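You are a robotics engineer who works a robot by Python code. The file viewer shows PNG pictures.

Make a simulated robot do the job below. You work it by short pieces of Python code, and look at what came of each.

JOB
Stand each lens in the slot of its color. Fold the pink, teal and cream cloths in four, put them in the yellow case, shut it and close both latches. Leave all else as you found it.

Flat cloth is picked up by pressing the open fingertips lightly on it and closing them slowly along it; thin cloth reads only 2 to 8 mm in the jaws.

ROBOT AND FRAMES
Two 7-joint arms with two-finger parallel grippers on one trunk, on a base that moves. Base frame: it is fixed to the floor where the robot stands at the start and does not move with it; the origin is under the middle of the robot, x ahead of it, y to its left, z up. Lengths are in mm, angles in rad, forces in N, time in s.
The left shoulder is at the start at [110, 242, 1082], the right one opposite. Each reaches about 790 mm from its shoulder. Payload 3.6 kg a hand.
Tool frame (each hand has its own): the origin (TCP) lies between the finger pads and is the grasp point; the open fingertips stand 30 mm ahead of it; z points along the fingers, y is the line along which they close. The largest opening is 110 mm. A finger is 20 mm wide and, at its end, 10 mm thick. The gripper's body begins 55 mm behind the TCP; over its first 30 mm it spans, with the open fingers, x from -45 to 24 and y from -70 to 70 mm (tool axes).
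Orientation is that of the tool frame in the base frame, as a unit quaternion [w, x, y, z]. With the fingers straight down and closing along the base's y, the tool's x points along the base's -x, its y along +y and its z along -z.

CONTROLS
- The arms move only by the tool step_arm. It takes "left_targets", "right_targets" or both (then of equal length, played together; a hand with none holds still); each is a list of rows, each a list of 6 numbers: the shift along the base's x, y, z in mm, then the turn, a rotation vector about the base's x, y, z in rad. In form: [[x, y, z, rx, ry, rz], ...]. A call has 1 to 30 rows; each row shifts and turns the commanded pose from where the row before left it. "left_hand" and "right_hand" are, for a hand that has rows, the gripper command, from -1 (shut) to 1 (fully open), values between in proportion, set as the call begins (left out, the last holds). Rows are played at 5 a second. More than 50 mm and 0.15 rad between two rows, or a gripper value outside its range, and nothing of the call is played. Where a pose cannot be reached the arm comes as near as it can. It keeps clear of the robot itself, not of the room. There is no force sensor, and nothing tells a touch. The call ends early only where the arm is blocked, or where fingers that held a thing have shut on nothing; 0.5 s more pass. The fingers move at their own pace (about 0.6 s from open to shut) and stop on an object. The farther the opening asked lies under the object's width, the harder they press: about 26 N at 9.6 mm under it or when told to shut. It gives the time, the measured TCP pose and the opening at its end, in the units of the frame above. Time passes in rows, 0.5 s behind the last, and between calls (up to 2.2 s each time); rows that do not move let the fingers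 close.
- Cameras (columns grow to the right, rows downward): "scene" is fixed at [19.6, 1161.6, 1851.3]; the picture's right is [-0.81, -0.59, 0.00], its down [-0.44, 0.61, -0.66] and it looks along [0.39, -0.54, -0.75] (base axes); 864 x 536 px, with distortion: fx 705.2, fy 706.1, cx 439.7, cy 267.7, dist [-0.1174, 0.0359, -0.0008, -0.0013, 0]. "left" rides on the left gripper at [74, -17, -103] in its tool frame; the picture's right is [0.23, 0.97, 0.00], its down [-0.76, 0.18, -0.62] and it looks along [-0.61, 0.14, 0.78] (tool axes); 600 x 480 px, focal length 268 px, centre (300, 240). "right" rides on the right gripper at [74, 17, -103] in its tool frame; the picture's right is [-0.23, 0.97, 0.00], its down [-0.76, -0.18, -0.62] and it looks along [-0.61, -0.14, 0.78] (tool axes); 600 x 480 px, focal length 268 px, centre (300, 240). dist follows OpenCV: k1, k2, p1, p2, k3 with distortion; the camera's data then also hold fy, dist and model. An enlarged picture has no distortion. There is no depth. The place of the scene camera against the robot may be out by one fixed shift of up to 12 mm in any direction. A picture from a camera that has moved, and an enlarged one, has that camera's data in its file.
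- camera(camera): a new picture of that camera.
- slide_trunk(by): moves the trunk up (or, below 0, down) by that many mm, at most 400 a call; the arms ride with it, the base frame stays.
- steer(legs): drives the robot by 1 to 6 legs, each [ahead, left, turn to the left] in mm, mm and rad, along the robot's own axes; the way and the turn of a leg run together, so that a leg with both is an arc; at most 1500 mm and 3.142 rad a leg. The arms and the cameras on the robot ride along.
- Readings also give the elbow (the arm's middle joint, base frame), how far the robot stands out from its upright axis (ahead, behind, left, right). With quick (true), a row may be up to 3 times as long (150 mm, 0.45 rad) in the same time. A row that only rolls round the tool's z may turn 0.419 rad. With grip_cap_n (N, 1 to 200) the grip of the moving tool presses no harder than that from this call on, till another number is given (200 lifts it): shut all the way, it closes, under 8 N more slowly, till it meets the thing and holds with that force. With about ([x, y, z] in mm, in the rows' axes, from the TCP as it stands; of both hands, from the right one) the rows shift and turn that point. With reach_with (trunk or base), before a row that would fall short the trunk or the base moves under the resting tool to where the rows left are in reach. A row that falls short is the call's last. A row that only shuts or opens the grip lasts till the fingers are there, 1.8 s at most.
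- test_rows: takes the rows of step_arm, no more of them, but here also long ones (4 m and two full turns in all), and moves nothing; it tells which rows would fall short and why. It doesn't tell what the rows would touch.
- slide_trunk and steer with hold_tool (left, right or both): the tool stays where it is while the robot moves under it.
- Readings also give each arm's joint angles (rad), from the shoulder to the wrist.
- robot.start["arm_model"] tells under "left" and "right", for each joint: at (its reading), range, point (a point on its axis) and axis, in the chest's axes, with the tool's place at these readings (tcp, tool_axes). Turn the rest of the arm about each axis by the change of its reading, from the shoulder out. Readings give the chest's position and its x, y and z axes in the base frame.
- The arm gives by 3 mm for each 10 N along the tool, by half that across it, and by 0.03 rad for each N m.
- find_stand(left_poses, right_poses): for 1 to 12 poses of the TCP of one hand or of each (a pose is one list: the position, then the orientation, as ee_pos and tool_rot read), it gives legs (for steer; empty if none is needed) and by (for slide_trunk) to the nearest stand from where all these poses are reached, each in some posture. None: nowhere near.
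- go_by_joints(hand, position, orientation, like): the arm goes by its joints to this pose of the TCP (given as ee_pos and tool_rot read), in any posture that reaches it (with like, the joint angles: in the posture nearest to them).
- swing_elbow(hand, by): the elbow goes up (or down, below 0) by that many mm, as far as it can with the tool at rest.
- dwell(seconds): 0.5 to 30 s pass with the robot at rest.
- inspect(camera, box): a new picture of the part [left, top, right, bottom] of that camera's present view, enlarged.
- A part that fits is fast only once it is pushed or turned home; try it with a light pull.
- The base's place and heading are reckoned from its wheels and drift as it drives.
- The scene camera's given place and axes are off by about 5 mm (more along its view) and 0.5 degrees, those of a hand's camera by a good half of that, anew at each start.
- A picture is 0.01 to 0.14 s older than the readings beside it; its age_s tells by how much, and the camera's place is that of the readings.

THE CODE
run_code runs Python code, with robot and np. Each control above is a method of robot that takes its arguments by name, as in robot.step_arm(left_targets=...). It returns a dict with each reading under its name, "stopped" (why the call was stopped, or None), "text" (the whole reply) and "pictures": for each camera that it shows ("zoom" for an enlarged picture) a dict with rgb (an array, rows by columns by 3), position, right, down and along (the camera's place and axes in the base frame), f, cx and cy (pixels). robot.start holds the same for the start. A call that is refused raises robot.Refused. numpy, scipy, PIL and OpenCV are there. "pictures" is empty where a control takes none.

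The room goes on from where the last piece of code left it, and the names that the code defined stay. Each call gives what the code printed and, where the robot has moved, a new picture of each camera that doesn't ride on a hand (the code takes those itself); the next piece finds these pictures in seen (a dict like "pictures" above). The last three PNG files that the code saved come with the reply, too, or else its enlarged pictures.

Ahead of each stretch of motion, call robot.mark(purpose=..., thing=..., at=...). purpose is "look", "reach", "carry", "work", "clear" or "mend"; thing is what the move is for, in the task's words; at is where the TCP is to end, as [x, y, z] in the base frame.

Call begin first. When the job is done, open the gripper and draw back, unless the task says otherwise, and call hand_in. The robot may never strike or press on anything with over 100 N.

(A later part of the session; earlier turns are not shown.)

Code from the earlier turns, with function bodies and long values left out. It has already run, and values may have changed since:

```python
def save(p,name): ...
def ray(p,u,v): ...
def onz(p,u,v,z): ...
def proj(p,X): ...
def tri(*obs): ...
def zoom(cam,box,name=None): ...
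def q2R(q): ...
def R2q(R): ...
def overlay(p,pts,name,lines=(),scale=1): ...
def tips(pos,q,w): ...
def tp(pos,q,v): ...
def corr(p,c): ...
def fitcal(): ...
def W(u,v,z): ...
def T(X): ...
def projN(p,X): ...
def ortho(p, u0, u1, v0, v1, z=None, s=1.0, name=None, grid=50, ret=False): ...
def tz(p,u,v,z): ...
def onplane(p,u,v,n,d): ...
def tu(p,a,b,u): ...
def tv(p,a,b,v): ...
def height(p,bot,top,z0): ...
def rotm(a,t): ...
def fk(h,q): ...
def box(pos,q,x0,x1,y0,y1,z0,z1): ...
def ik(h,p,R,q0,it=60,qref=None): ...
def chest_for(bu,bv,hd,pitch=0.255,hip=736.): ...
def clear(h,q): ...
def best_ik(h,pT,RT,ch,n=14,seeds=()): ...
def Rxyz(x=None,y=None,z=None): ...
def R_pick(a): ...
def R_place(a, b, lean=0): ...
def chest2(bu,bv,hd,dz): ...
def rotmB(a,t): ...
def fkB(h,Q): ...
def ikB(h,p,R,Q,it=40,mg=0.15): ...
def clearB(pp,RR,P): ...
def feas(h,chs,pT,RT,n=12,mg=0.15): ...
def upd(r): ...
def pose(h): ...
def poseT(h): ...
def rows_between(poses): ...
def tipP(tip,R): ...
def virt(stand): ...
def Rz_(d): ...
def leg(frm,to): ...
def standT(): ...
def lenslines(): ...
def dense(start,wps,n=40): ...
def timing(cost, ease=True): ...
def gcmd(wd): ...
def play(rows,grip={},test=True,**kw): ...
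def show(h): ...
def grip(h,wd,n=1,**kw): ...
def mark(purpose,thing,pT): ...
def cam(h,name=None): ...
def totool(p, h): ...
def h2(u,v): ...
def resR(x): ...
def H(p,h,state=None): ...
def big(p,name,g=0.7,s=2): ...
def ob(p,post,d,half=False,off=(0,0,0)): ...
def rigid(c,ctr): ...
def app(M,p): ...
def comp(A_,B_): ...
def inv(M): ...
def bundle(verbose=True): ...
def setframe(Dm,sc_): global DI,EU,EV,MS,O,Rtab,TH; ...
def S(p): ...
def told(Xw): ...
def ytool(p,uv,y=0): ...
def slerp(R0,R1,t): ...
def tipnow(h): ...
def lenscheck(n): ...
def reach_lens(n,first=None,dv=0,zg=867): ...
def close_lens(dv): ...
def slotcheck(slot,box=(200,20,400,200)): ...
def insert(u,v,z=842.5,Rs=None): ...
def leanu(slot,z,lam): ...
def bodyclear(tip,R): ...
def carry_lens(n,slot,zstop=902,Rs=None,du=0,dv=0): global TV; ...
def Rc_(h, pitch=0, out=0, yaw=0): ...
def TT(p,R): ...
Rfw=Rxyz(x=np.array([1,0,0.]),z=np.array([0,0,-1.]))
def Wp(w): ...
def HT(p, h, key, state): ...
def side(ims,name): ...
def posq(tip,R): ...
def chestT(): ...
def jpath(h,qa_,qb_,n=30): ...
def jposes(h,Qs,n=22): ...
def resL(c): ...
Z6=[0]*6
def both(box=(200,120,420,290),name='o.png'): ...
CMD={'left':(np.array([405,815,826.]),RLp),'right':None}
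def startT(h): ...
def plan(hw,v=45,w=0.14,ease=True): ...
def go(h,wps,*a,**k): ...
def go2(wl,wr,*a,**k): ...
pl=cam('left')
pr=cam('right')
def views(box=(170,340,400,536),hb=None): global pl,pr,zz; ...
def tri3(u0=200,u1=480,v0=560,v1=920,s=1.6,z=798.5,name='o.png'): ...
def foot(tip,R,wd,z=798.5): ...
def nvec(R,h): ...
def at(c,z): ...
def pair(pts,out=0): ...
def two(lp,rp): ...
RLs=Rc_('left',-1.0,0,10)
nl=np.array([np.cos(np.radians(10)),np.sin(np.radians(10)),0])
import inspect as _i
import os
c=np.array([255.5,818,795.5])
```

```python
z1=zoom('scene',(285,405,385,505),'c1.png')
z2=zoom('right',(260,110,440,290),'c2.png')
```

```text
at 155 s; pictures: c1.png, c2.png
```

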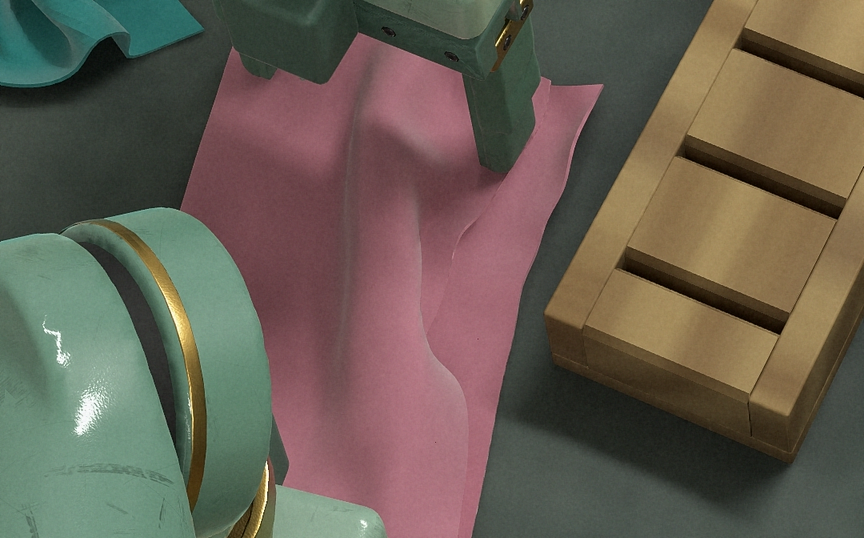

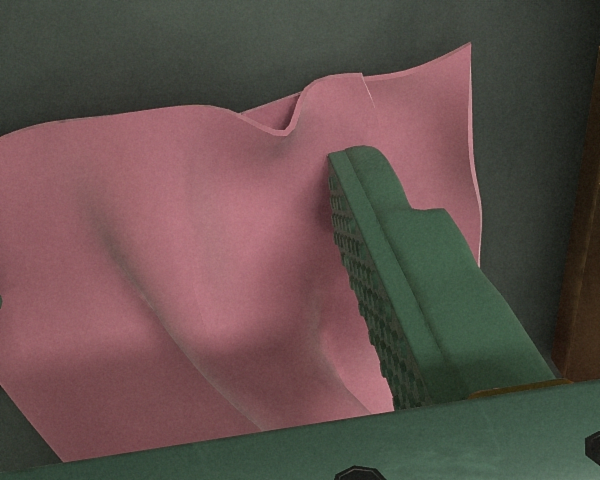

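```python
RRs=Rc_('right',-1.0,0)
mark('work','pink cloth',tipP([288,620,796],RRs)[0])
go('right',[tipP([295,620,796],RRs)],v=30,ease=False)
go('right',[tipP([287,620,796],RRs)],grip=89,v=30,ease=False)
views()
z1=zoom('scene',(285,405,385,505),'c1.png')
big(pr,'r.png',0.8)
tri3(150,420,560,860,2.2,800,'m.png')
```

```text
right t 155.3 tcp [294.8 621.2 830. ] tip [294.5 621.1 800. ] w 73.7 q [ 1.78  0.28 -1.7   1.53 -2.12  1.71  2.43] elbow [ 218.  346. 1063.] chest z 1085.9
   err [-0.7  1.2  4. ] [-0.08 -0.34  0.22]
right t 156.0 tcp [288.7 620.8 830. ] tip [288.3 620.9 800. ] w 88.6 q [ 1.78  0.29 -1.7   1.56 -2.13  1.71  2.45] elbow [ 218.  343. 1063.] chest z 1085.8
   err [1.1 0.8 4. ] [ 0.24 -0.38  0.38]
at 156 s; pictures: scene, c1.png, r.png, m.png
```

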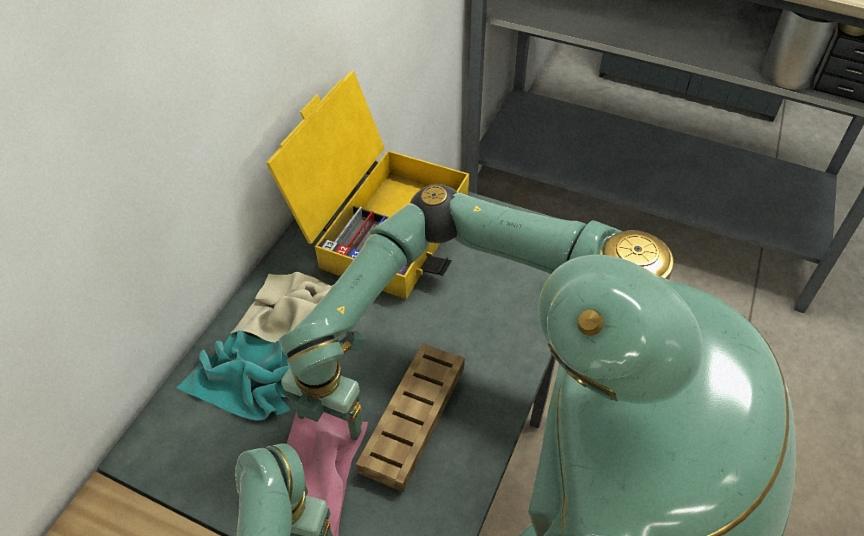

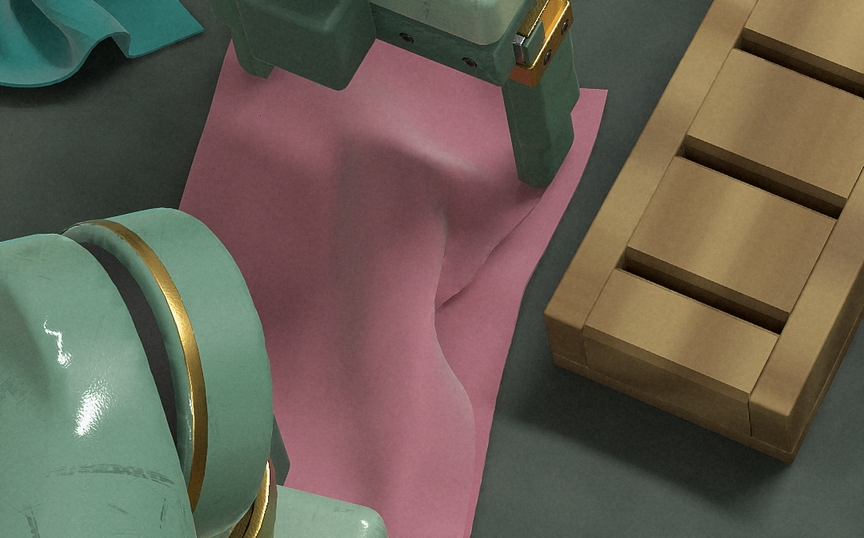

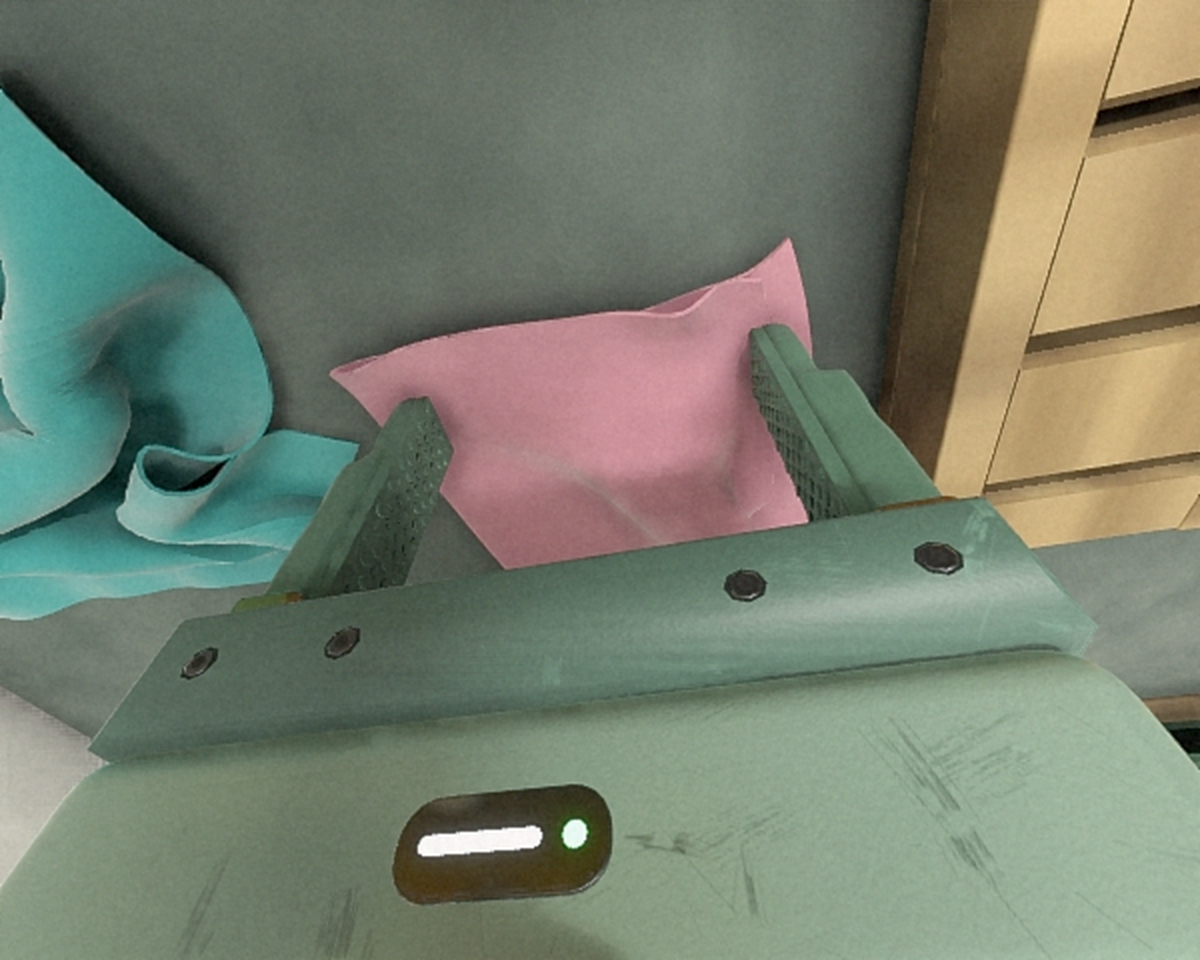

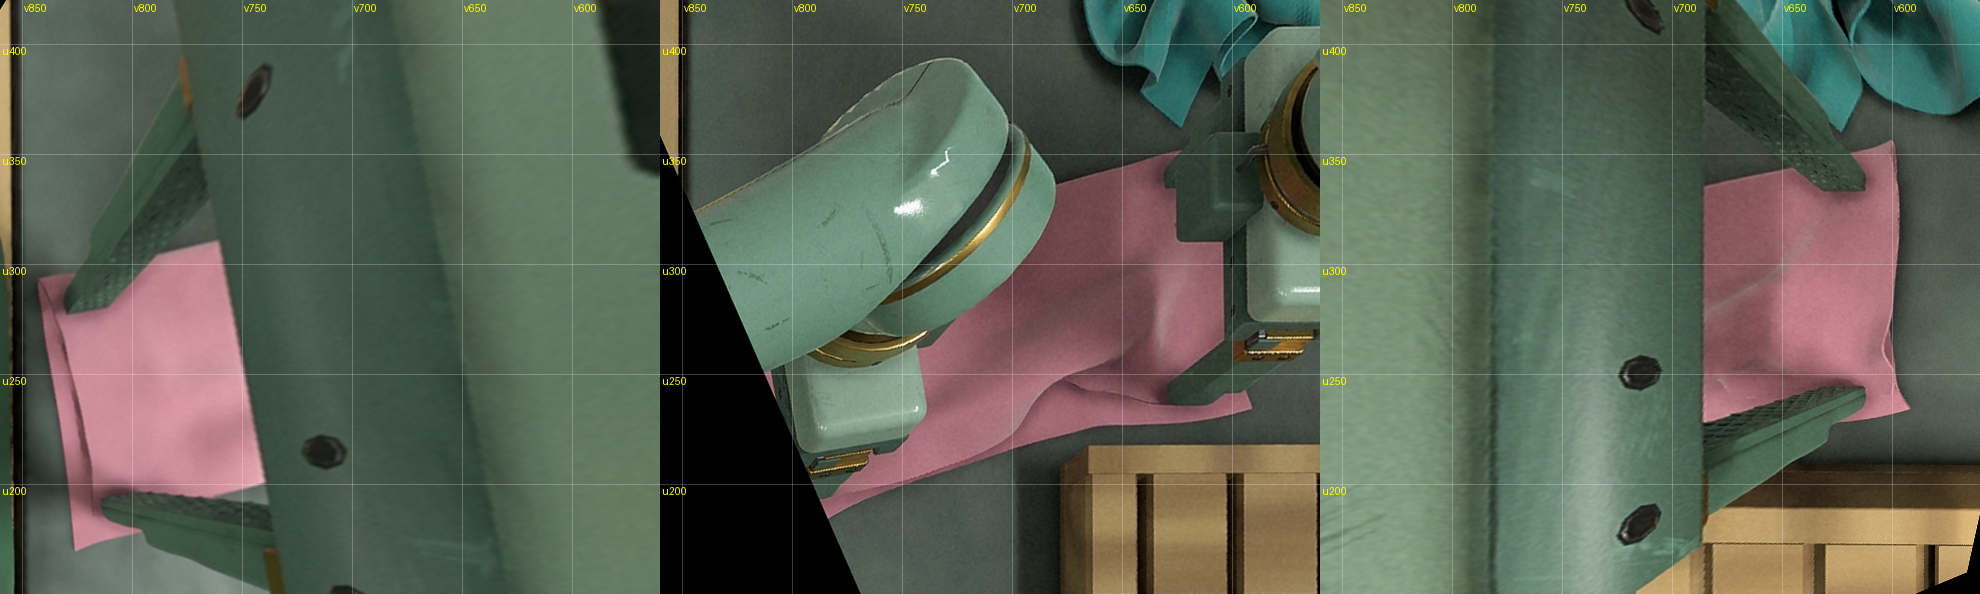

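```python
Rp=Rz_(10)@Rfw
print(Rfw)
Rl_=Rc_('left',10,0,0)
wl=[tipP([237,814,850],RLs),tipP([240,850,950],slerp(RLs,Rl_,0.5)),tipP([245,900,1010],Rl_)]
wr=[tipP([287,620,845],RRs),tipP([278,650,875],slerp(RRs,Rp,0.45)),tipP([264,715,870],Rp)]
mark('reach','pink cloth',tipP([264,715,798],Rp)[0])
go2(wl,wr,v=40)
views()
big(pr,'r.png',0.8)
tri3(150,420,560,860,2.2,800,'m.png')
```

```text
[[ 1.  0.  0.]
 [ 0. -1.  0.]
 [ 0.  0. -1.]]
left t 159.8 tcp [ 240.   899.5 1039.3] tip [ 245.3  899.4 1009.8] w 85.3 q [ 2.36  0.9  -1.78  1.89 -1.93  1.88  1.8 ] elbow [  -7. 1093. 1187.] chest z 1086.6
   err [ 0.2 -0.5 -0.2] [-0.15 -0.2   0.1 ]
right t 159.8 tcp [263.3 715.6 899.4] tip [263.4 715.6 869.4] w 88.6 q [ 2.   -0.   -1.77  1.37 -1.88  1.69  0.78] elbow [ 207.  434. 1130.] chest z 1086.6
   err [-0.7  0.6 -0.6] [-0.01 -0.23  0.22]
at 160 s; pictures: scene, f1.png, r.png, m.png
```

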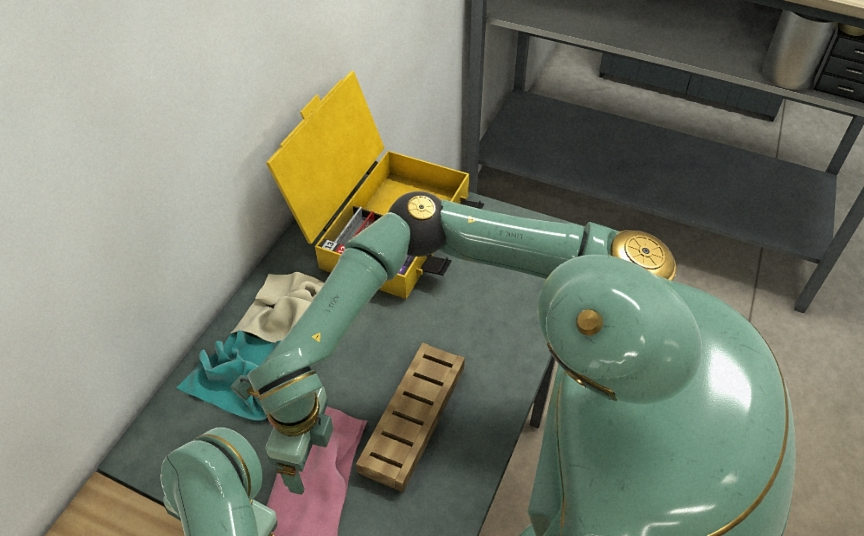

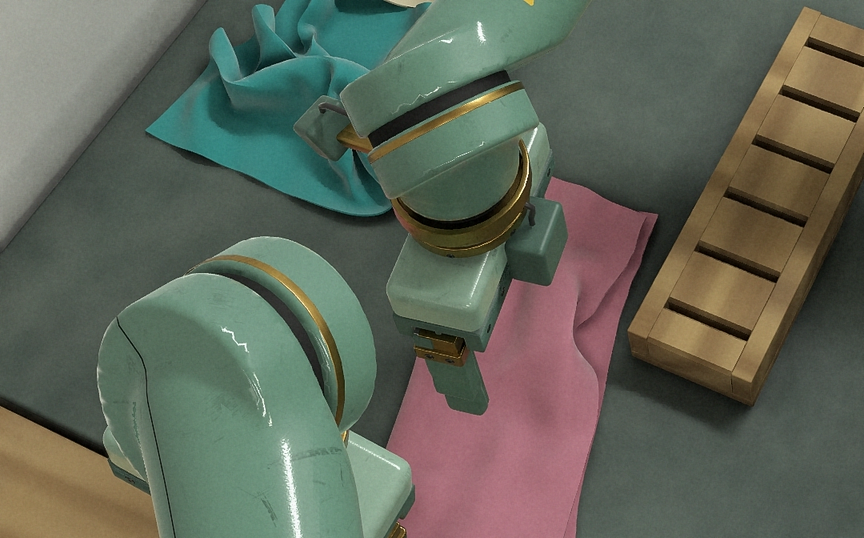

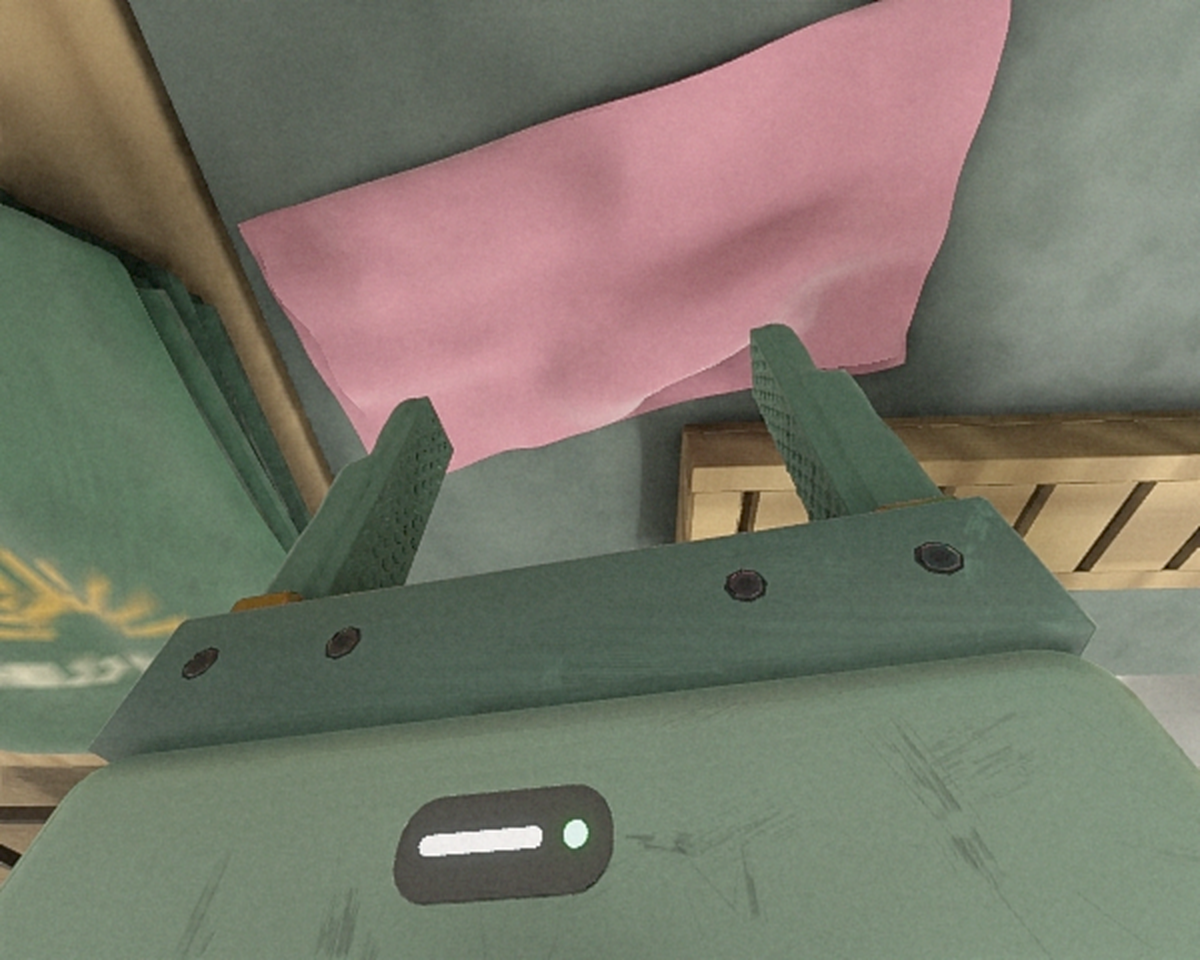

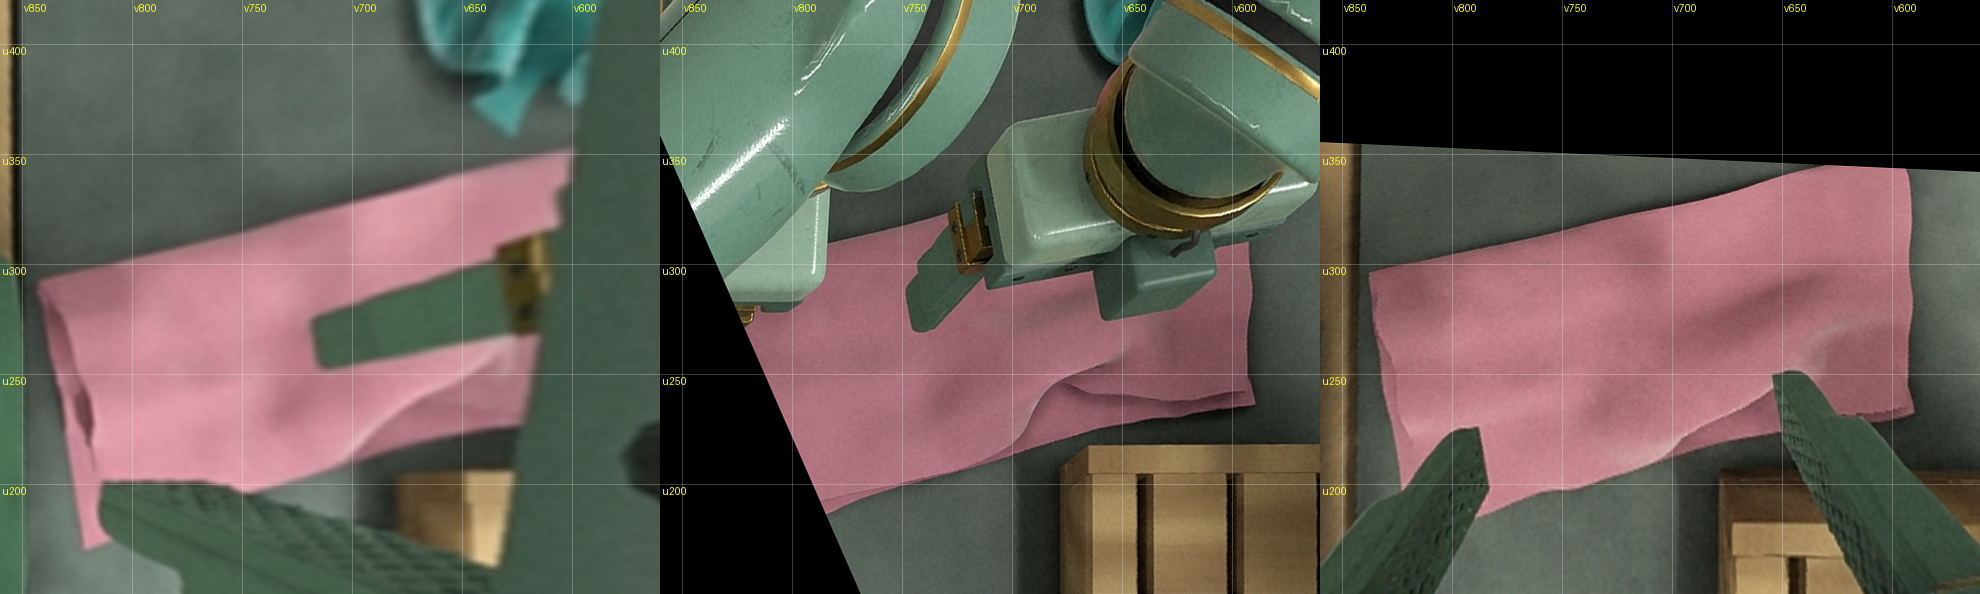

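```python
Rp=Rz_(9)@Rfw
mark('reach','pink cloth',tipP([265,710,797.3],Rp)[0])
go('right',[tipP([265,710,815],Rp),tipP([265,710,797.3],Rp)],grip=50,v=22)
mark('work','pink cloth',tipP([265,710,797.3],Rp)[0])
r_=robot.step_arm(right_targets=[Z6]*5,right_hand=-1,grip_cap_n=7.5); upd(r_); show('right')
views()
big(pr,'r.png',0.8)
tri3(150,420,560,860,2.2,800,'m.png')
```

```text
right t 161.1 tcp [265.4 709.8 829.7] tip [265.4 709.8 799.7] w 49.7 q [ 1.86  0.   -1.83  1.36 -1.94  1.58  0.85] elbow [ 210.  434. 1087.] chest z 1086.7
   err [ 0.4 -0.2  2.4] [0.   0.   0.06]
right t 165.3 tcp [265.4 710.1 829.6] tip [265.4 710.1 799.6] w 11.1 q [ 1.87  0.   -1.83  1.36 -1.94  1.58  0.86] elbow [ 211.  433. 1087.] chest z 1086.5
at 165 s; pictures: scene, f1.png, r.png, m.png
```

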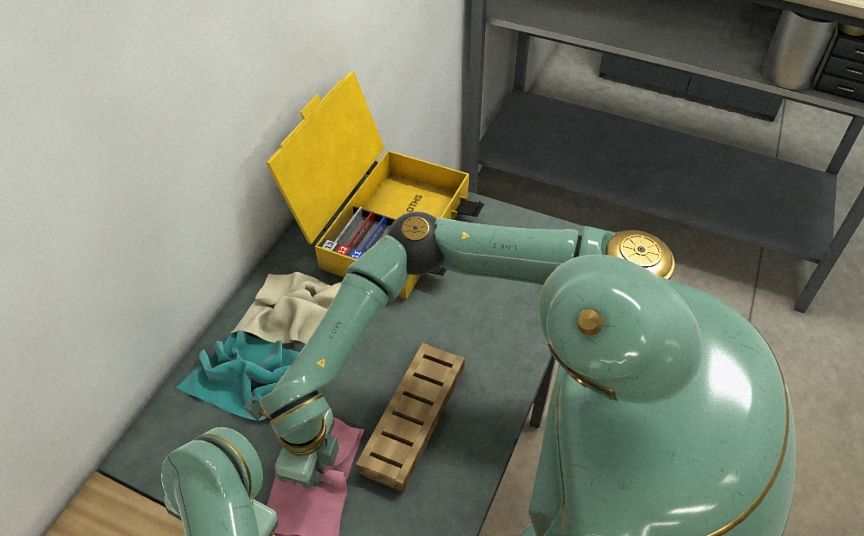

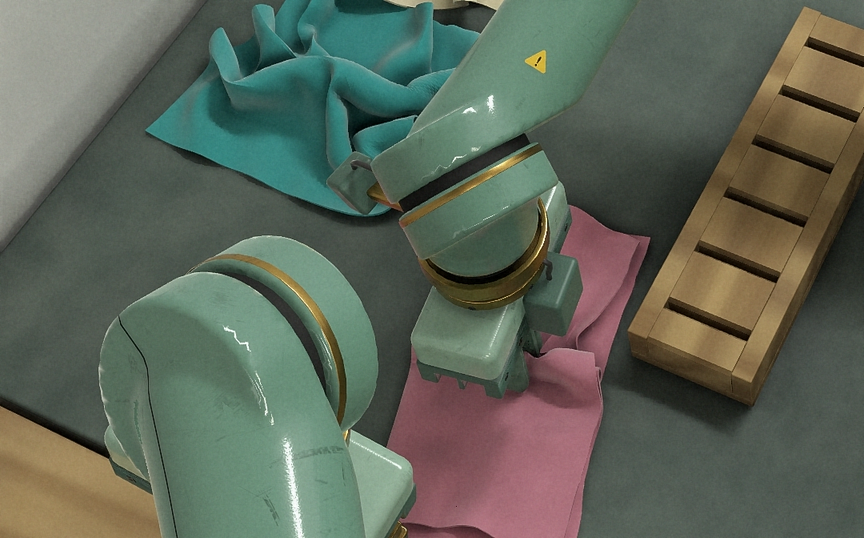

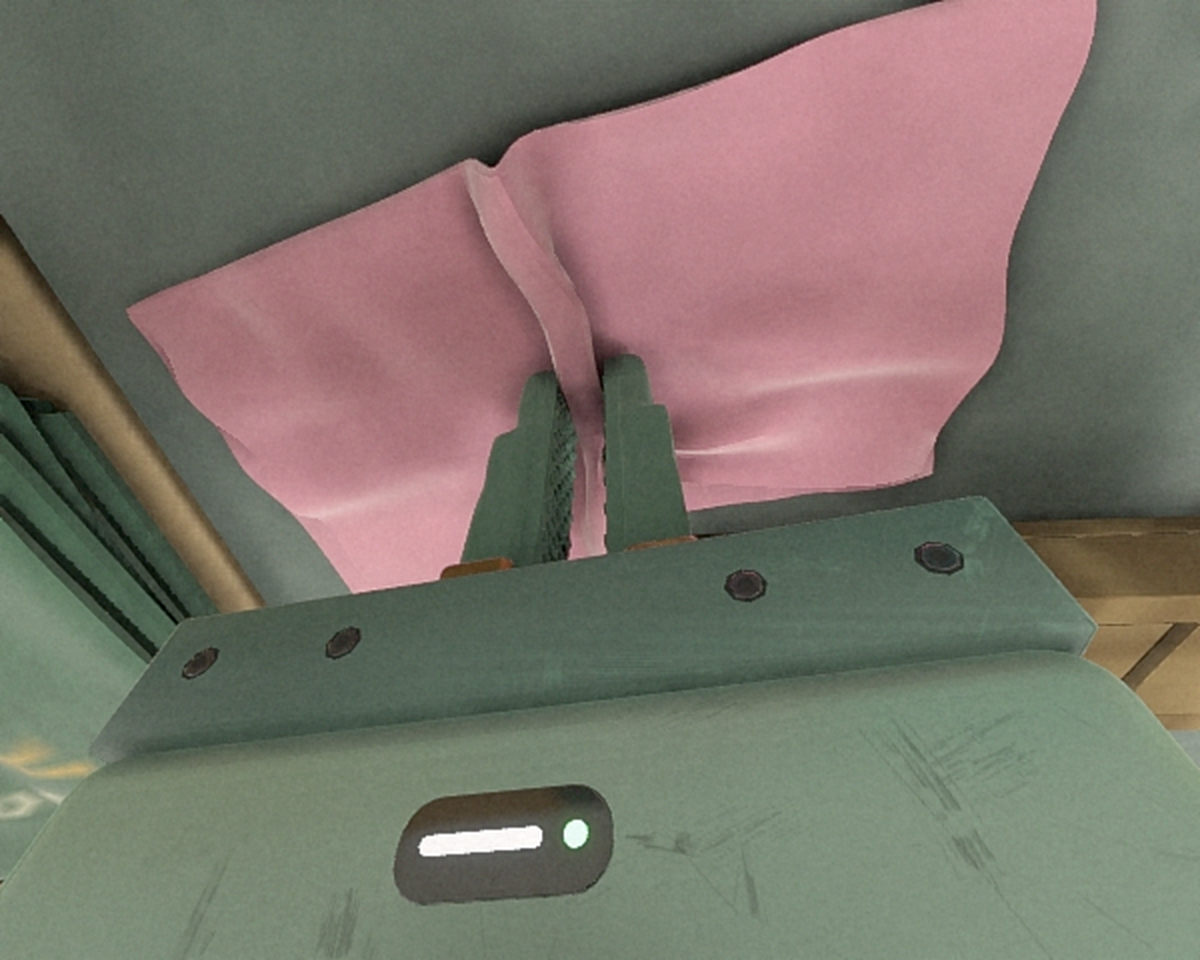

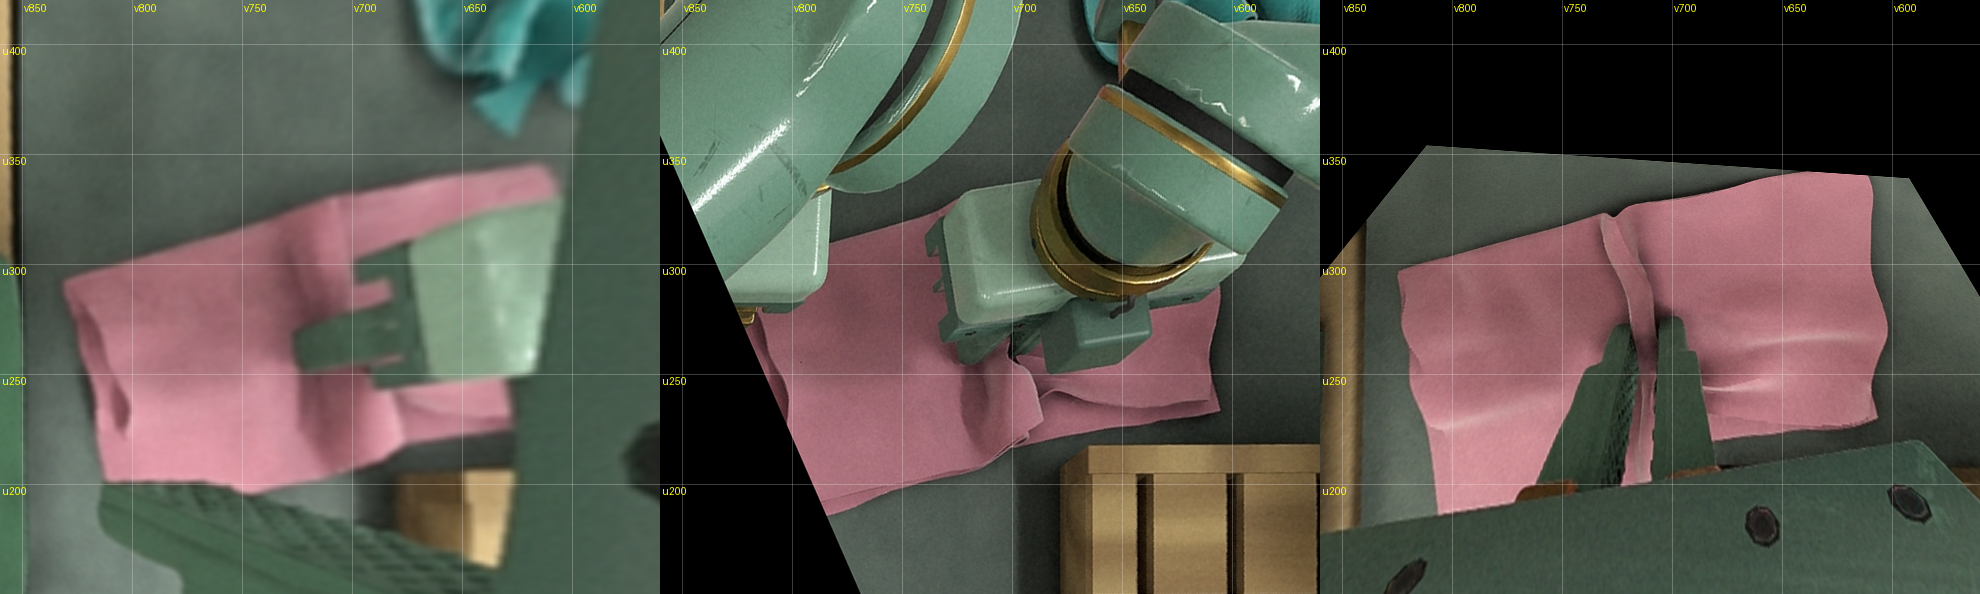

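```python
r_=robot.step_arm(right_targets=[Z6]*2,right_hand=-1,grip_cap_n=25); upd(r_); show('right')
mark('work','pink cloth',tipP([265,710,850],Rp)[0])
go('right',[tipP([265,710,850],Rp)],v=15)
views()
big(pr,'r.png',0.8);big(pl,'l.png',0.8)
```

```text
right t 165.8 tcp [265.  710.2 829.7] tip [264.9 710.2 799.7] w 4.6 q [ 1.87  0.   -1.83  1.36 -1.94  1.58  0.85] elbow [ 210.  435. 1087.] chest z 1086.5
right t 167.1 tcp [265.6 710.1 880.4] tip [265.5 710.1 850.4] w 4.3 q [ 1.96  0.01 -1.79  1.38 -1.89  1.66  0.82] elbow [ 209.  430. 1118.] chest z 1086.5
   err [0.6 0.1 0.4] [ 0.    0.11 -0.06]
at 167 s; pictures: scene, f1.png, r.png, l.png
```

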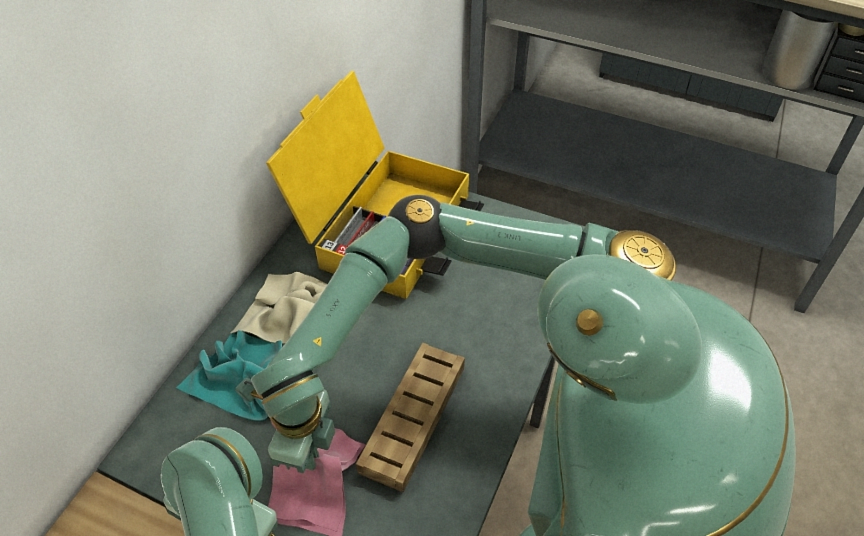

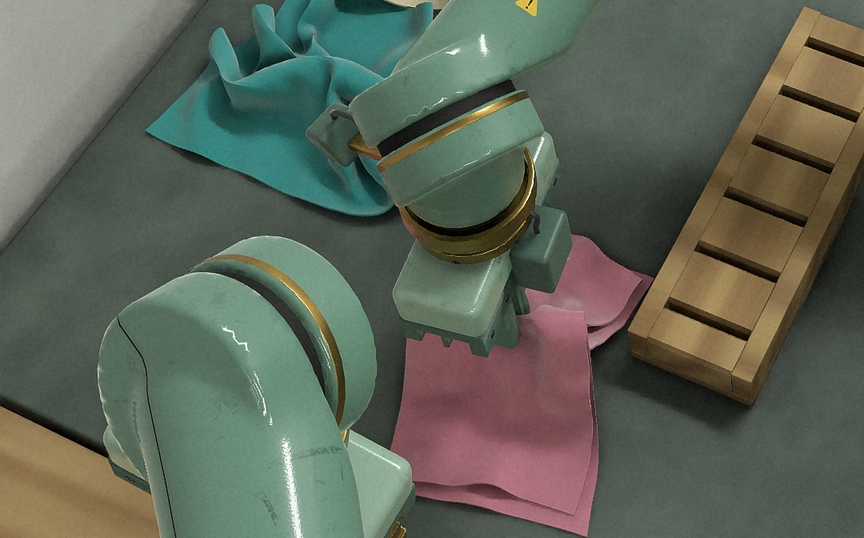

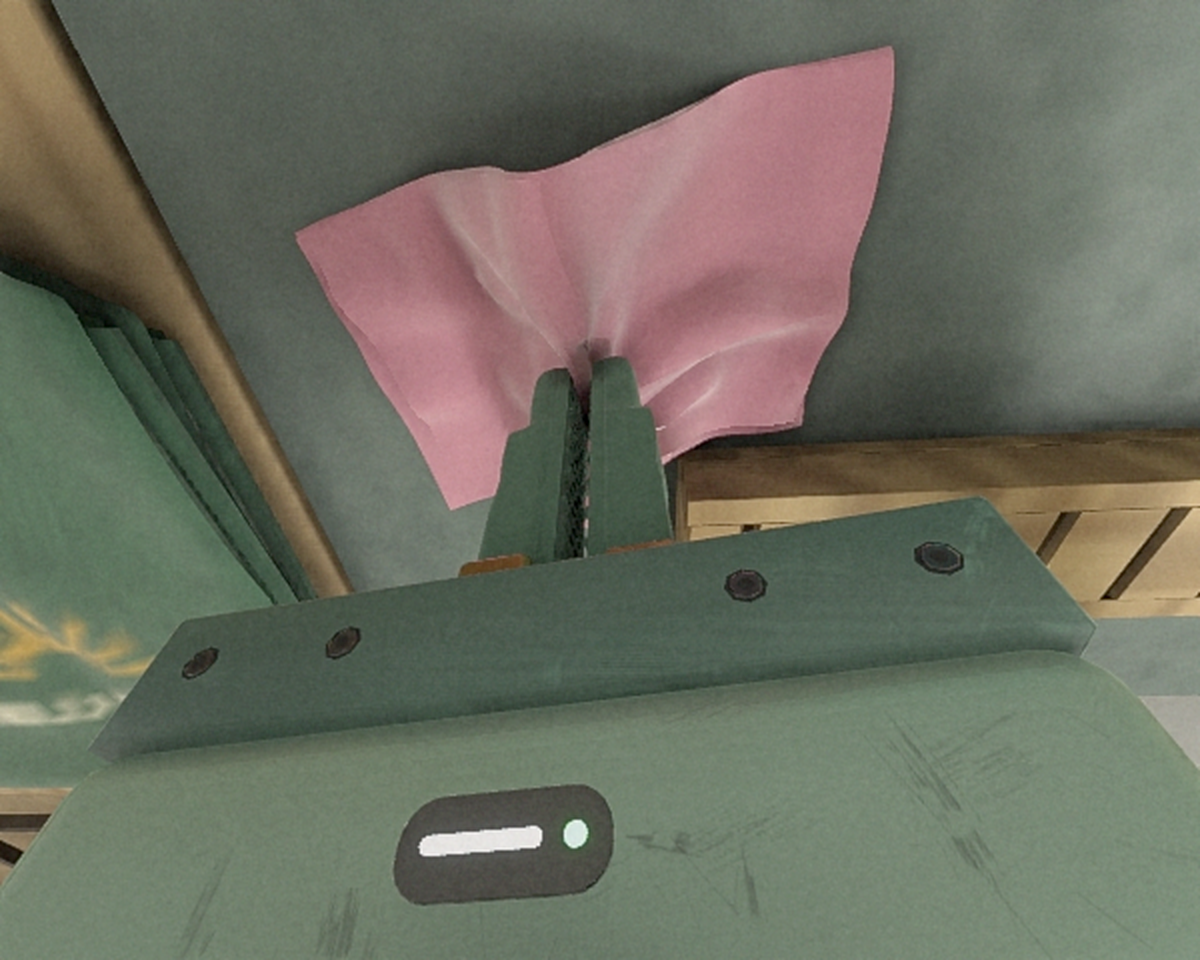

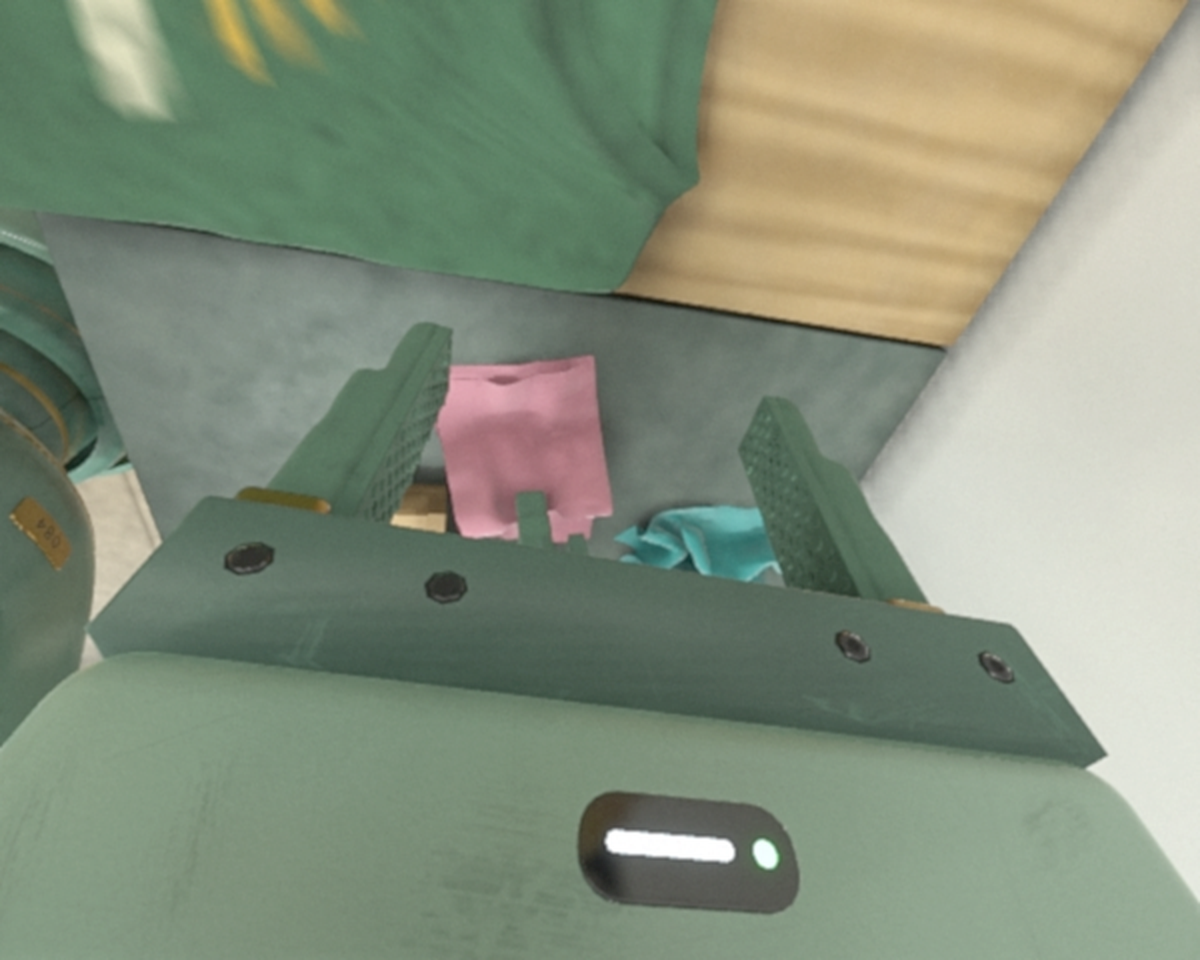

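```python
mark('carry','pink cloth',tipP([262,690,965],Rp)[0])
go('right',[tipP([265,710,915],Rp),tipP([262,690,965],Rp)],v=22)
views()
z1=zoom('scene',(240,380,360,500),'c1.png')
big(pr,'r.png',0.8);big(pl,'l.png',0.8)
```

```text
right t 168.8 tcp [261.7 689.9 994.8] tip [261.6 690.  964.8] w 4.3 q [ 2.19  0.08 -1.71  1.41 -1.78  1.84  0.7 ] elbow [ 196.  407. 1188.] chest z 1086.5
   err [-0.3 -0.1 -0.2] [ 0.12  0.11 -0.17]
at 170 s; pictures: scene, c1.png, r.png, l.png
```

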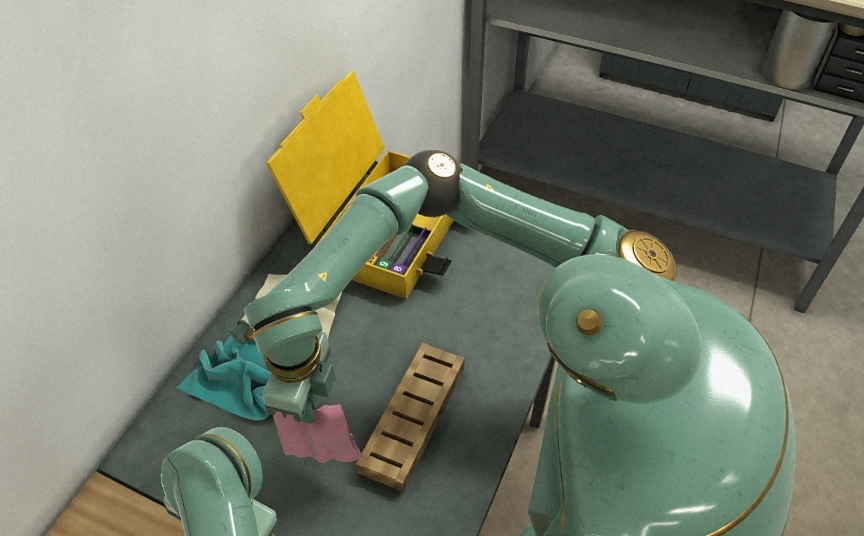

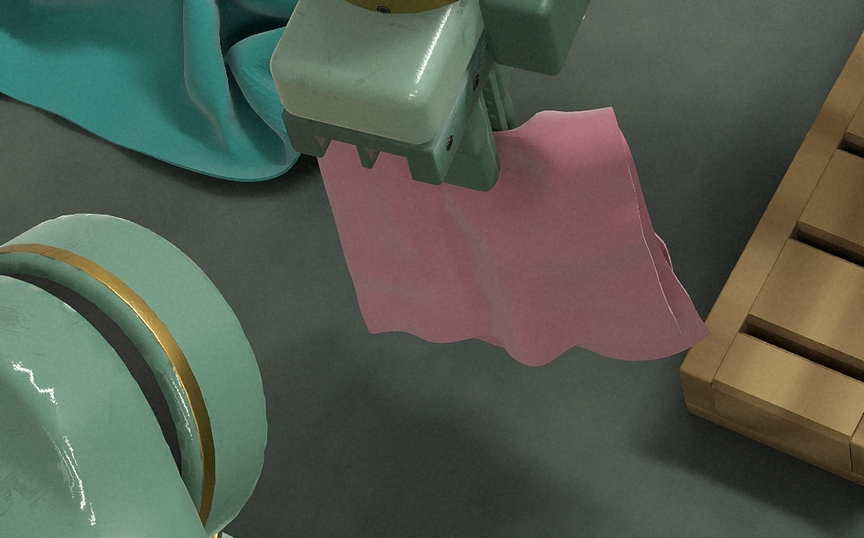

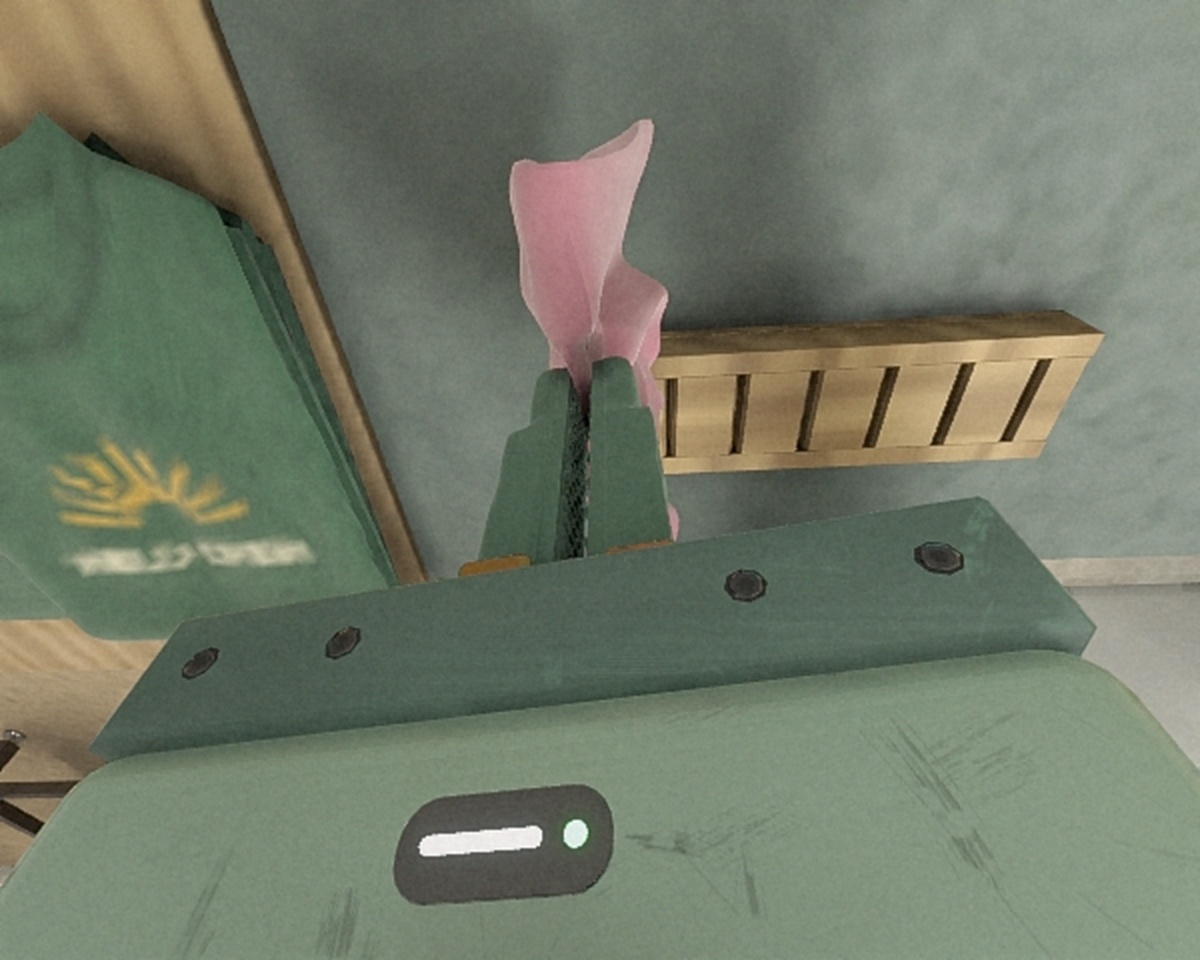

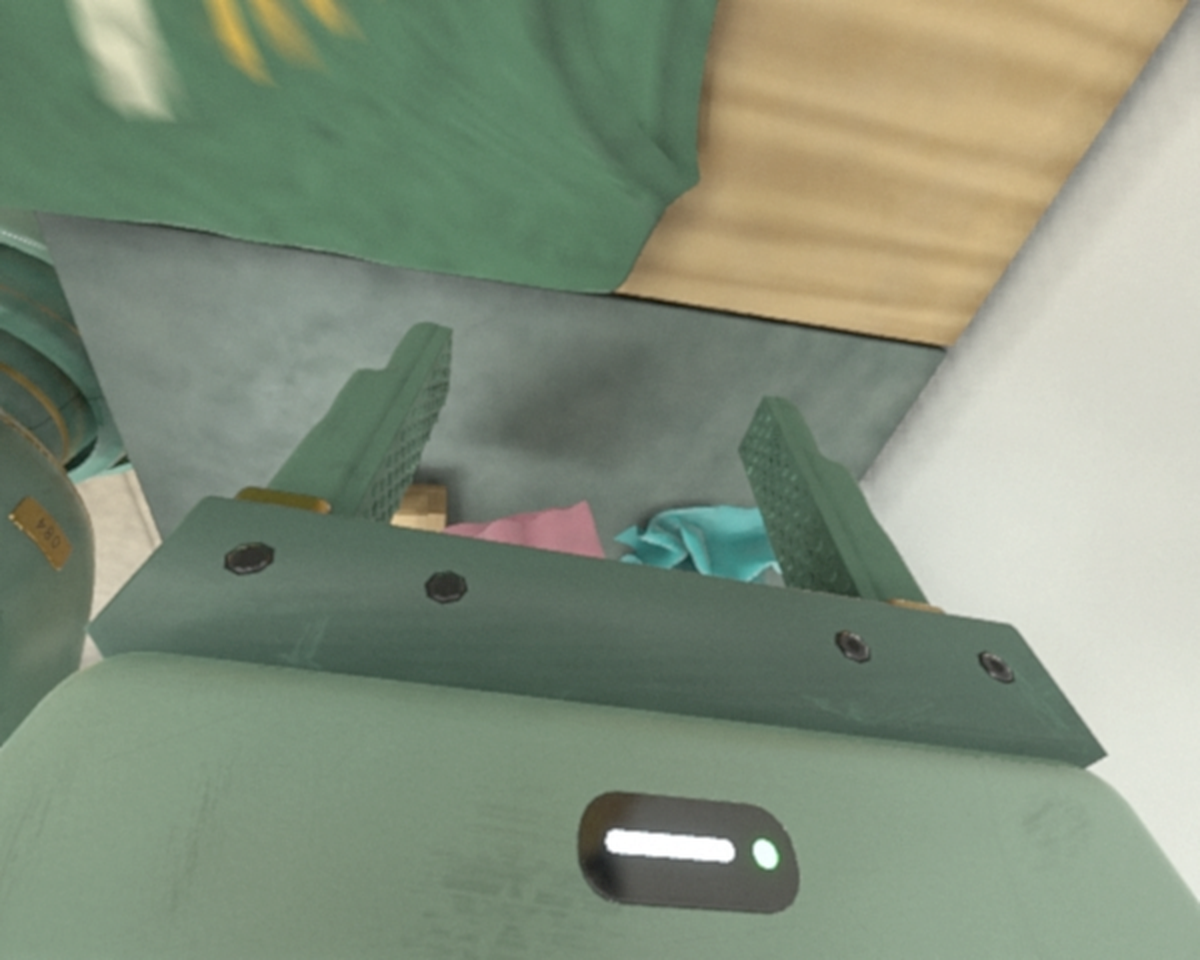

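```python
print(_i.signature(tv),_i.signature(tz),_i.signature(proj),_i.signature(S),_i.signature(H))
c1=S(z1)
def tplane(c,px,p0,n):
    a_=np.array(tz(c,px,800)); b_=np.array(tz(c,px,1000))
    t_=np.dot(np.array(p0)-a_,n)/np.dot(b_-a_,n)
    return a_+t_*(b_-a_)
n_=Rp[:,1]
try:
    for px in [(370,333),(535,365),(710,332),(680,335),(612,108),(320,158)]:
        print(px,tplane(c1,px,[262,692,965],n_))
except Exception as ex: print('ERR',ex)
```

```text
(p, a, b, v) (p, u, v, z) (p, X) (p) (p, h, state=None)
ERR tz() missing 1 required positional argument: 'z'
at 170 s; pictures: none, as the robot has not moved
```

```python
def tplane(c,px,p0,n):
    a_=np.array(tz(c,px[0],px[1],800)); b_=np.array(tz(c,px[0],px[1],1000))
    t_=np.dot(np.array(p0)-a_,n)/np.dot(b_-a_,n)
    return a_+t_*(b_-a_)
for px in [(370,333),(535,365),(710,332),(680,335),(612,108),(320,158)]:
    print(px,tplane(c1,px,[262,692,965],n_))
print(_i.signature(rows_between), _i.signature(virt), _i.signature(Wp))
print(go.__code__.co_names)
print(standT())
```

```text
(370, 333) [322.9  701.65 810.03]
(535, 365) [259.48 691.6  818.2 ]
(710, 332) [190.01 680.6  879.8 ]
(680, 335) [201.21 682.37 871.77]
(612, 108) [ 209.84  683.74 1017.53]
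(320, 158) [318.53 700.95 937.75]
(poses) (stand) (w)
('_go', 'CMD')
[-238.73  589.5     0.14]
at 170 s; pictures: none, as the robot has not moved
```

```python
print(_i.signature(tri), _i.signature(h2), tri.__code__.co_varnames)
Hl=H(pl,'left'); Hr=H(pr,'right')
def ray(c,px):
    a_=np.array(tz(c,px[0],px[1],700)); b_=np.array(tz(c,px[0],px[1],800)); d_=(a_-b_)/np.linalg.norm(a_-b_); return b_,d_
def tri2(*obs):
    A_=np.zeros((3,3)); B_=np.zeros(3)
    rs=[ray(c,px) for c,px in obs]
    for p_,d_ in rs:
        M_=np.eye(3)-np.outer(d_,d_); A_+=M_; B_+=M_@p_
    X_=np.linalg.solve(A_,B_)
    return X_,[round(float(np.linalg.norm(np.cross(X_-p_,d_))),1) for p_,d_ in rs]
print(tri2((c1,(370,333)),(Hl,h2(585,503))))
print(tri2((c1,(320,158)),(Hr,h2(513,162))))
print(tri2((c1,(370,333)),(Hr,h2(650,122))))
Rb=Rc_('right',0,0)
path=[tipP([255,560,975],slerp(Rp,Rb,0.25)),tipP([235,330,975],slerp(Rp,Rb,0.65)),tipP([225,150,965],Rb),tipP([250,109,950],Rb),tipP([340,109,905],Rb),tipP([385,109,840],Rb),tipP([410,109,806],Rb),tipP([435,109,815],Rb)]
rows=rows_between([Wp(poseT('right'))]+[Wp(p_) for p_ in path])
print(robot.test_rows(right_targets=rows)['text'])
```

```text
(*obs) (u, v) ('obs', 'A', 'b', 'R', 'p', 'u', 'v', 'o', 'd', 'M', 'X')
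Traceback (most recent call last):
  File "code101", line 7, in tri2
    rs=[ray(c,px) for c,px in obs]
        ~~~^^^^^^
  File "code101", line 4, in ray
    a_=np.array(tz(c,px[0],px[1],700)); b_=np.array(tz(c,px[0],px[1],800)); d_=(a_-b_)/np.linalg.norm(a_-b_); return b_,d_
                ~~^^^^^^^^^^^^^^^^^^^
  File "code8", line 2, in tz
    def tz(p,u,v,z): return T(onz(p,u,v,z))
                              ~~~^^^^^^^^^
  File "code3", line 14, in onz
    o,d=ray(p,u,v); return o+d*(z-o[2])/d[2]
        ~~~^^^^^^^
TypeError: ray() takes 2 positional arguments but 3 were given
at 170 s; pictures: none, as the robot has not moved
```

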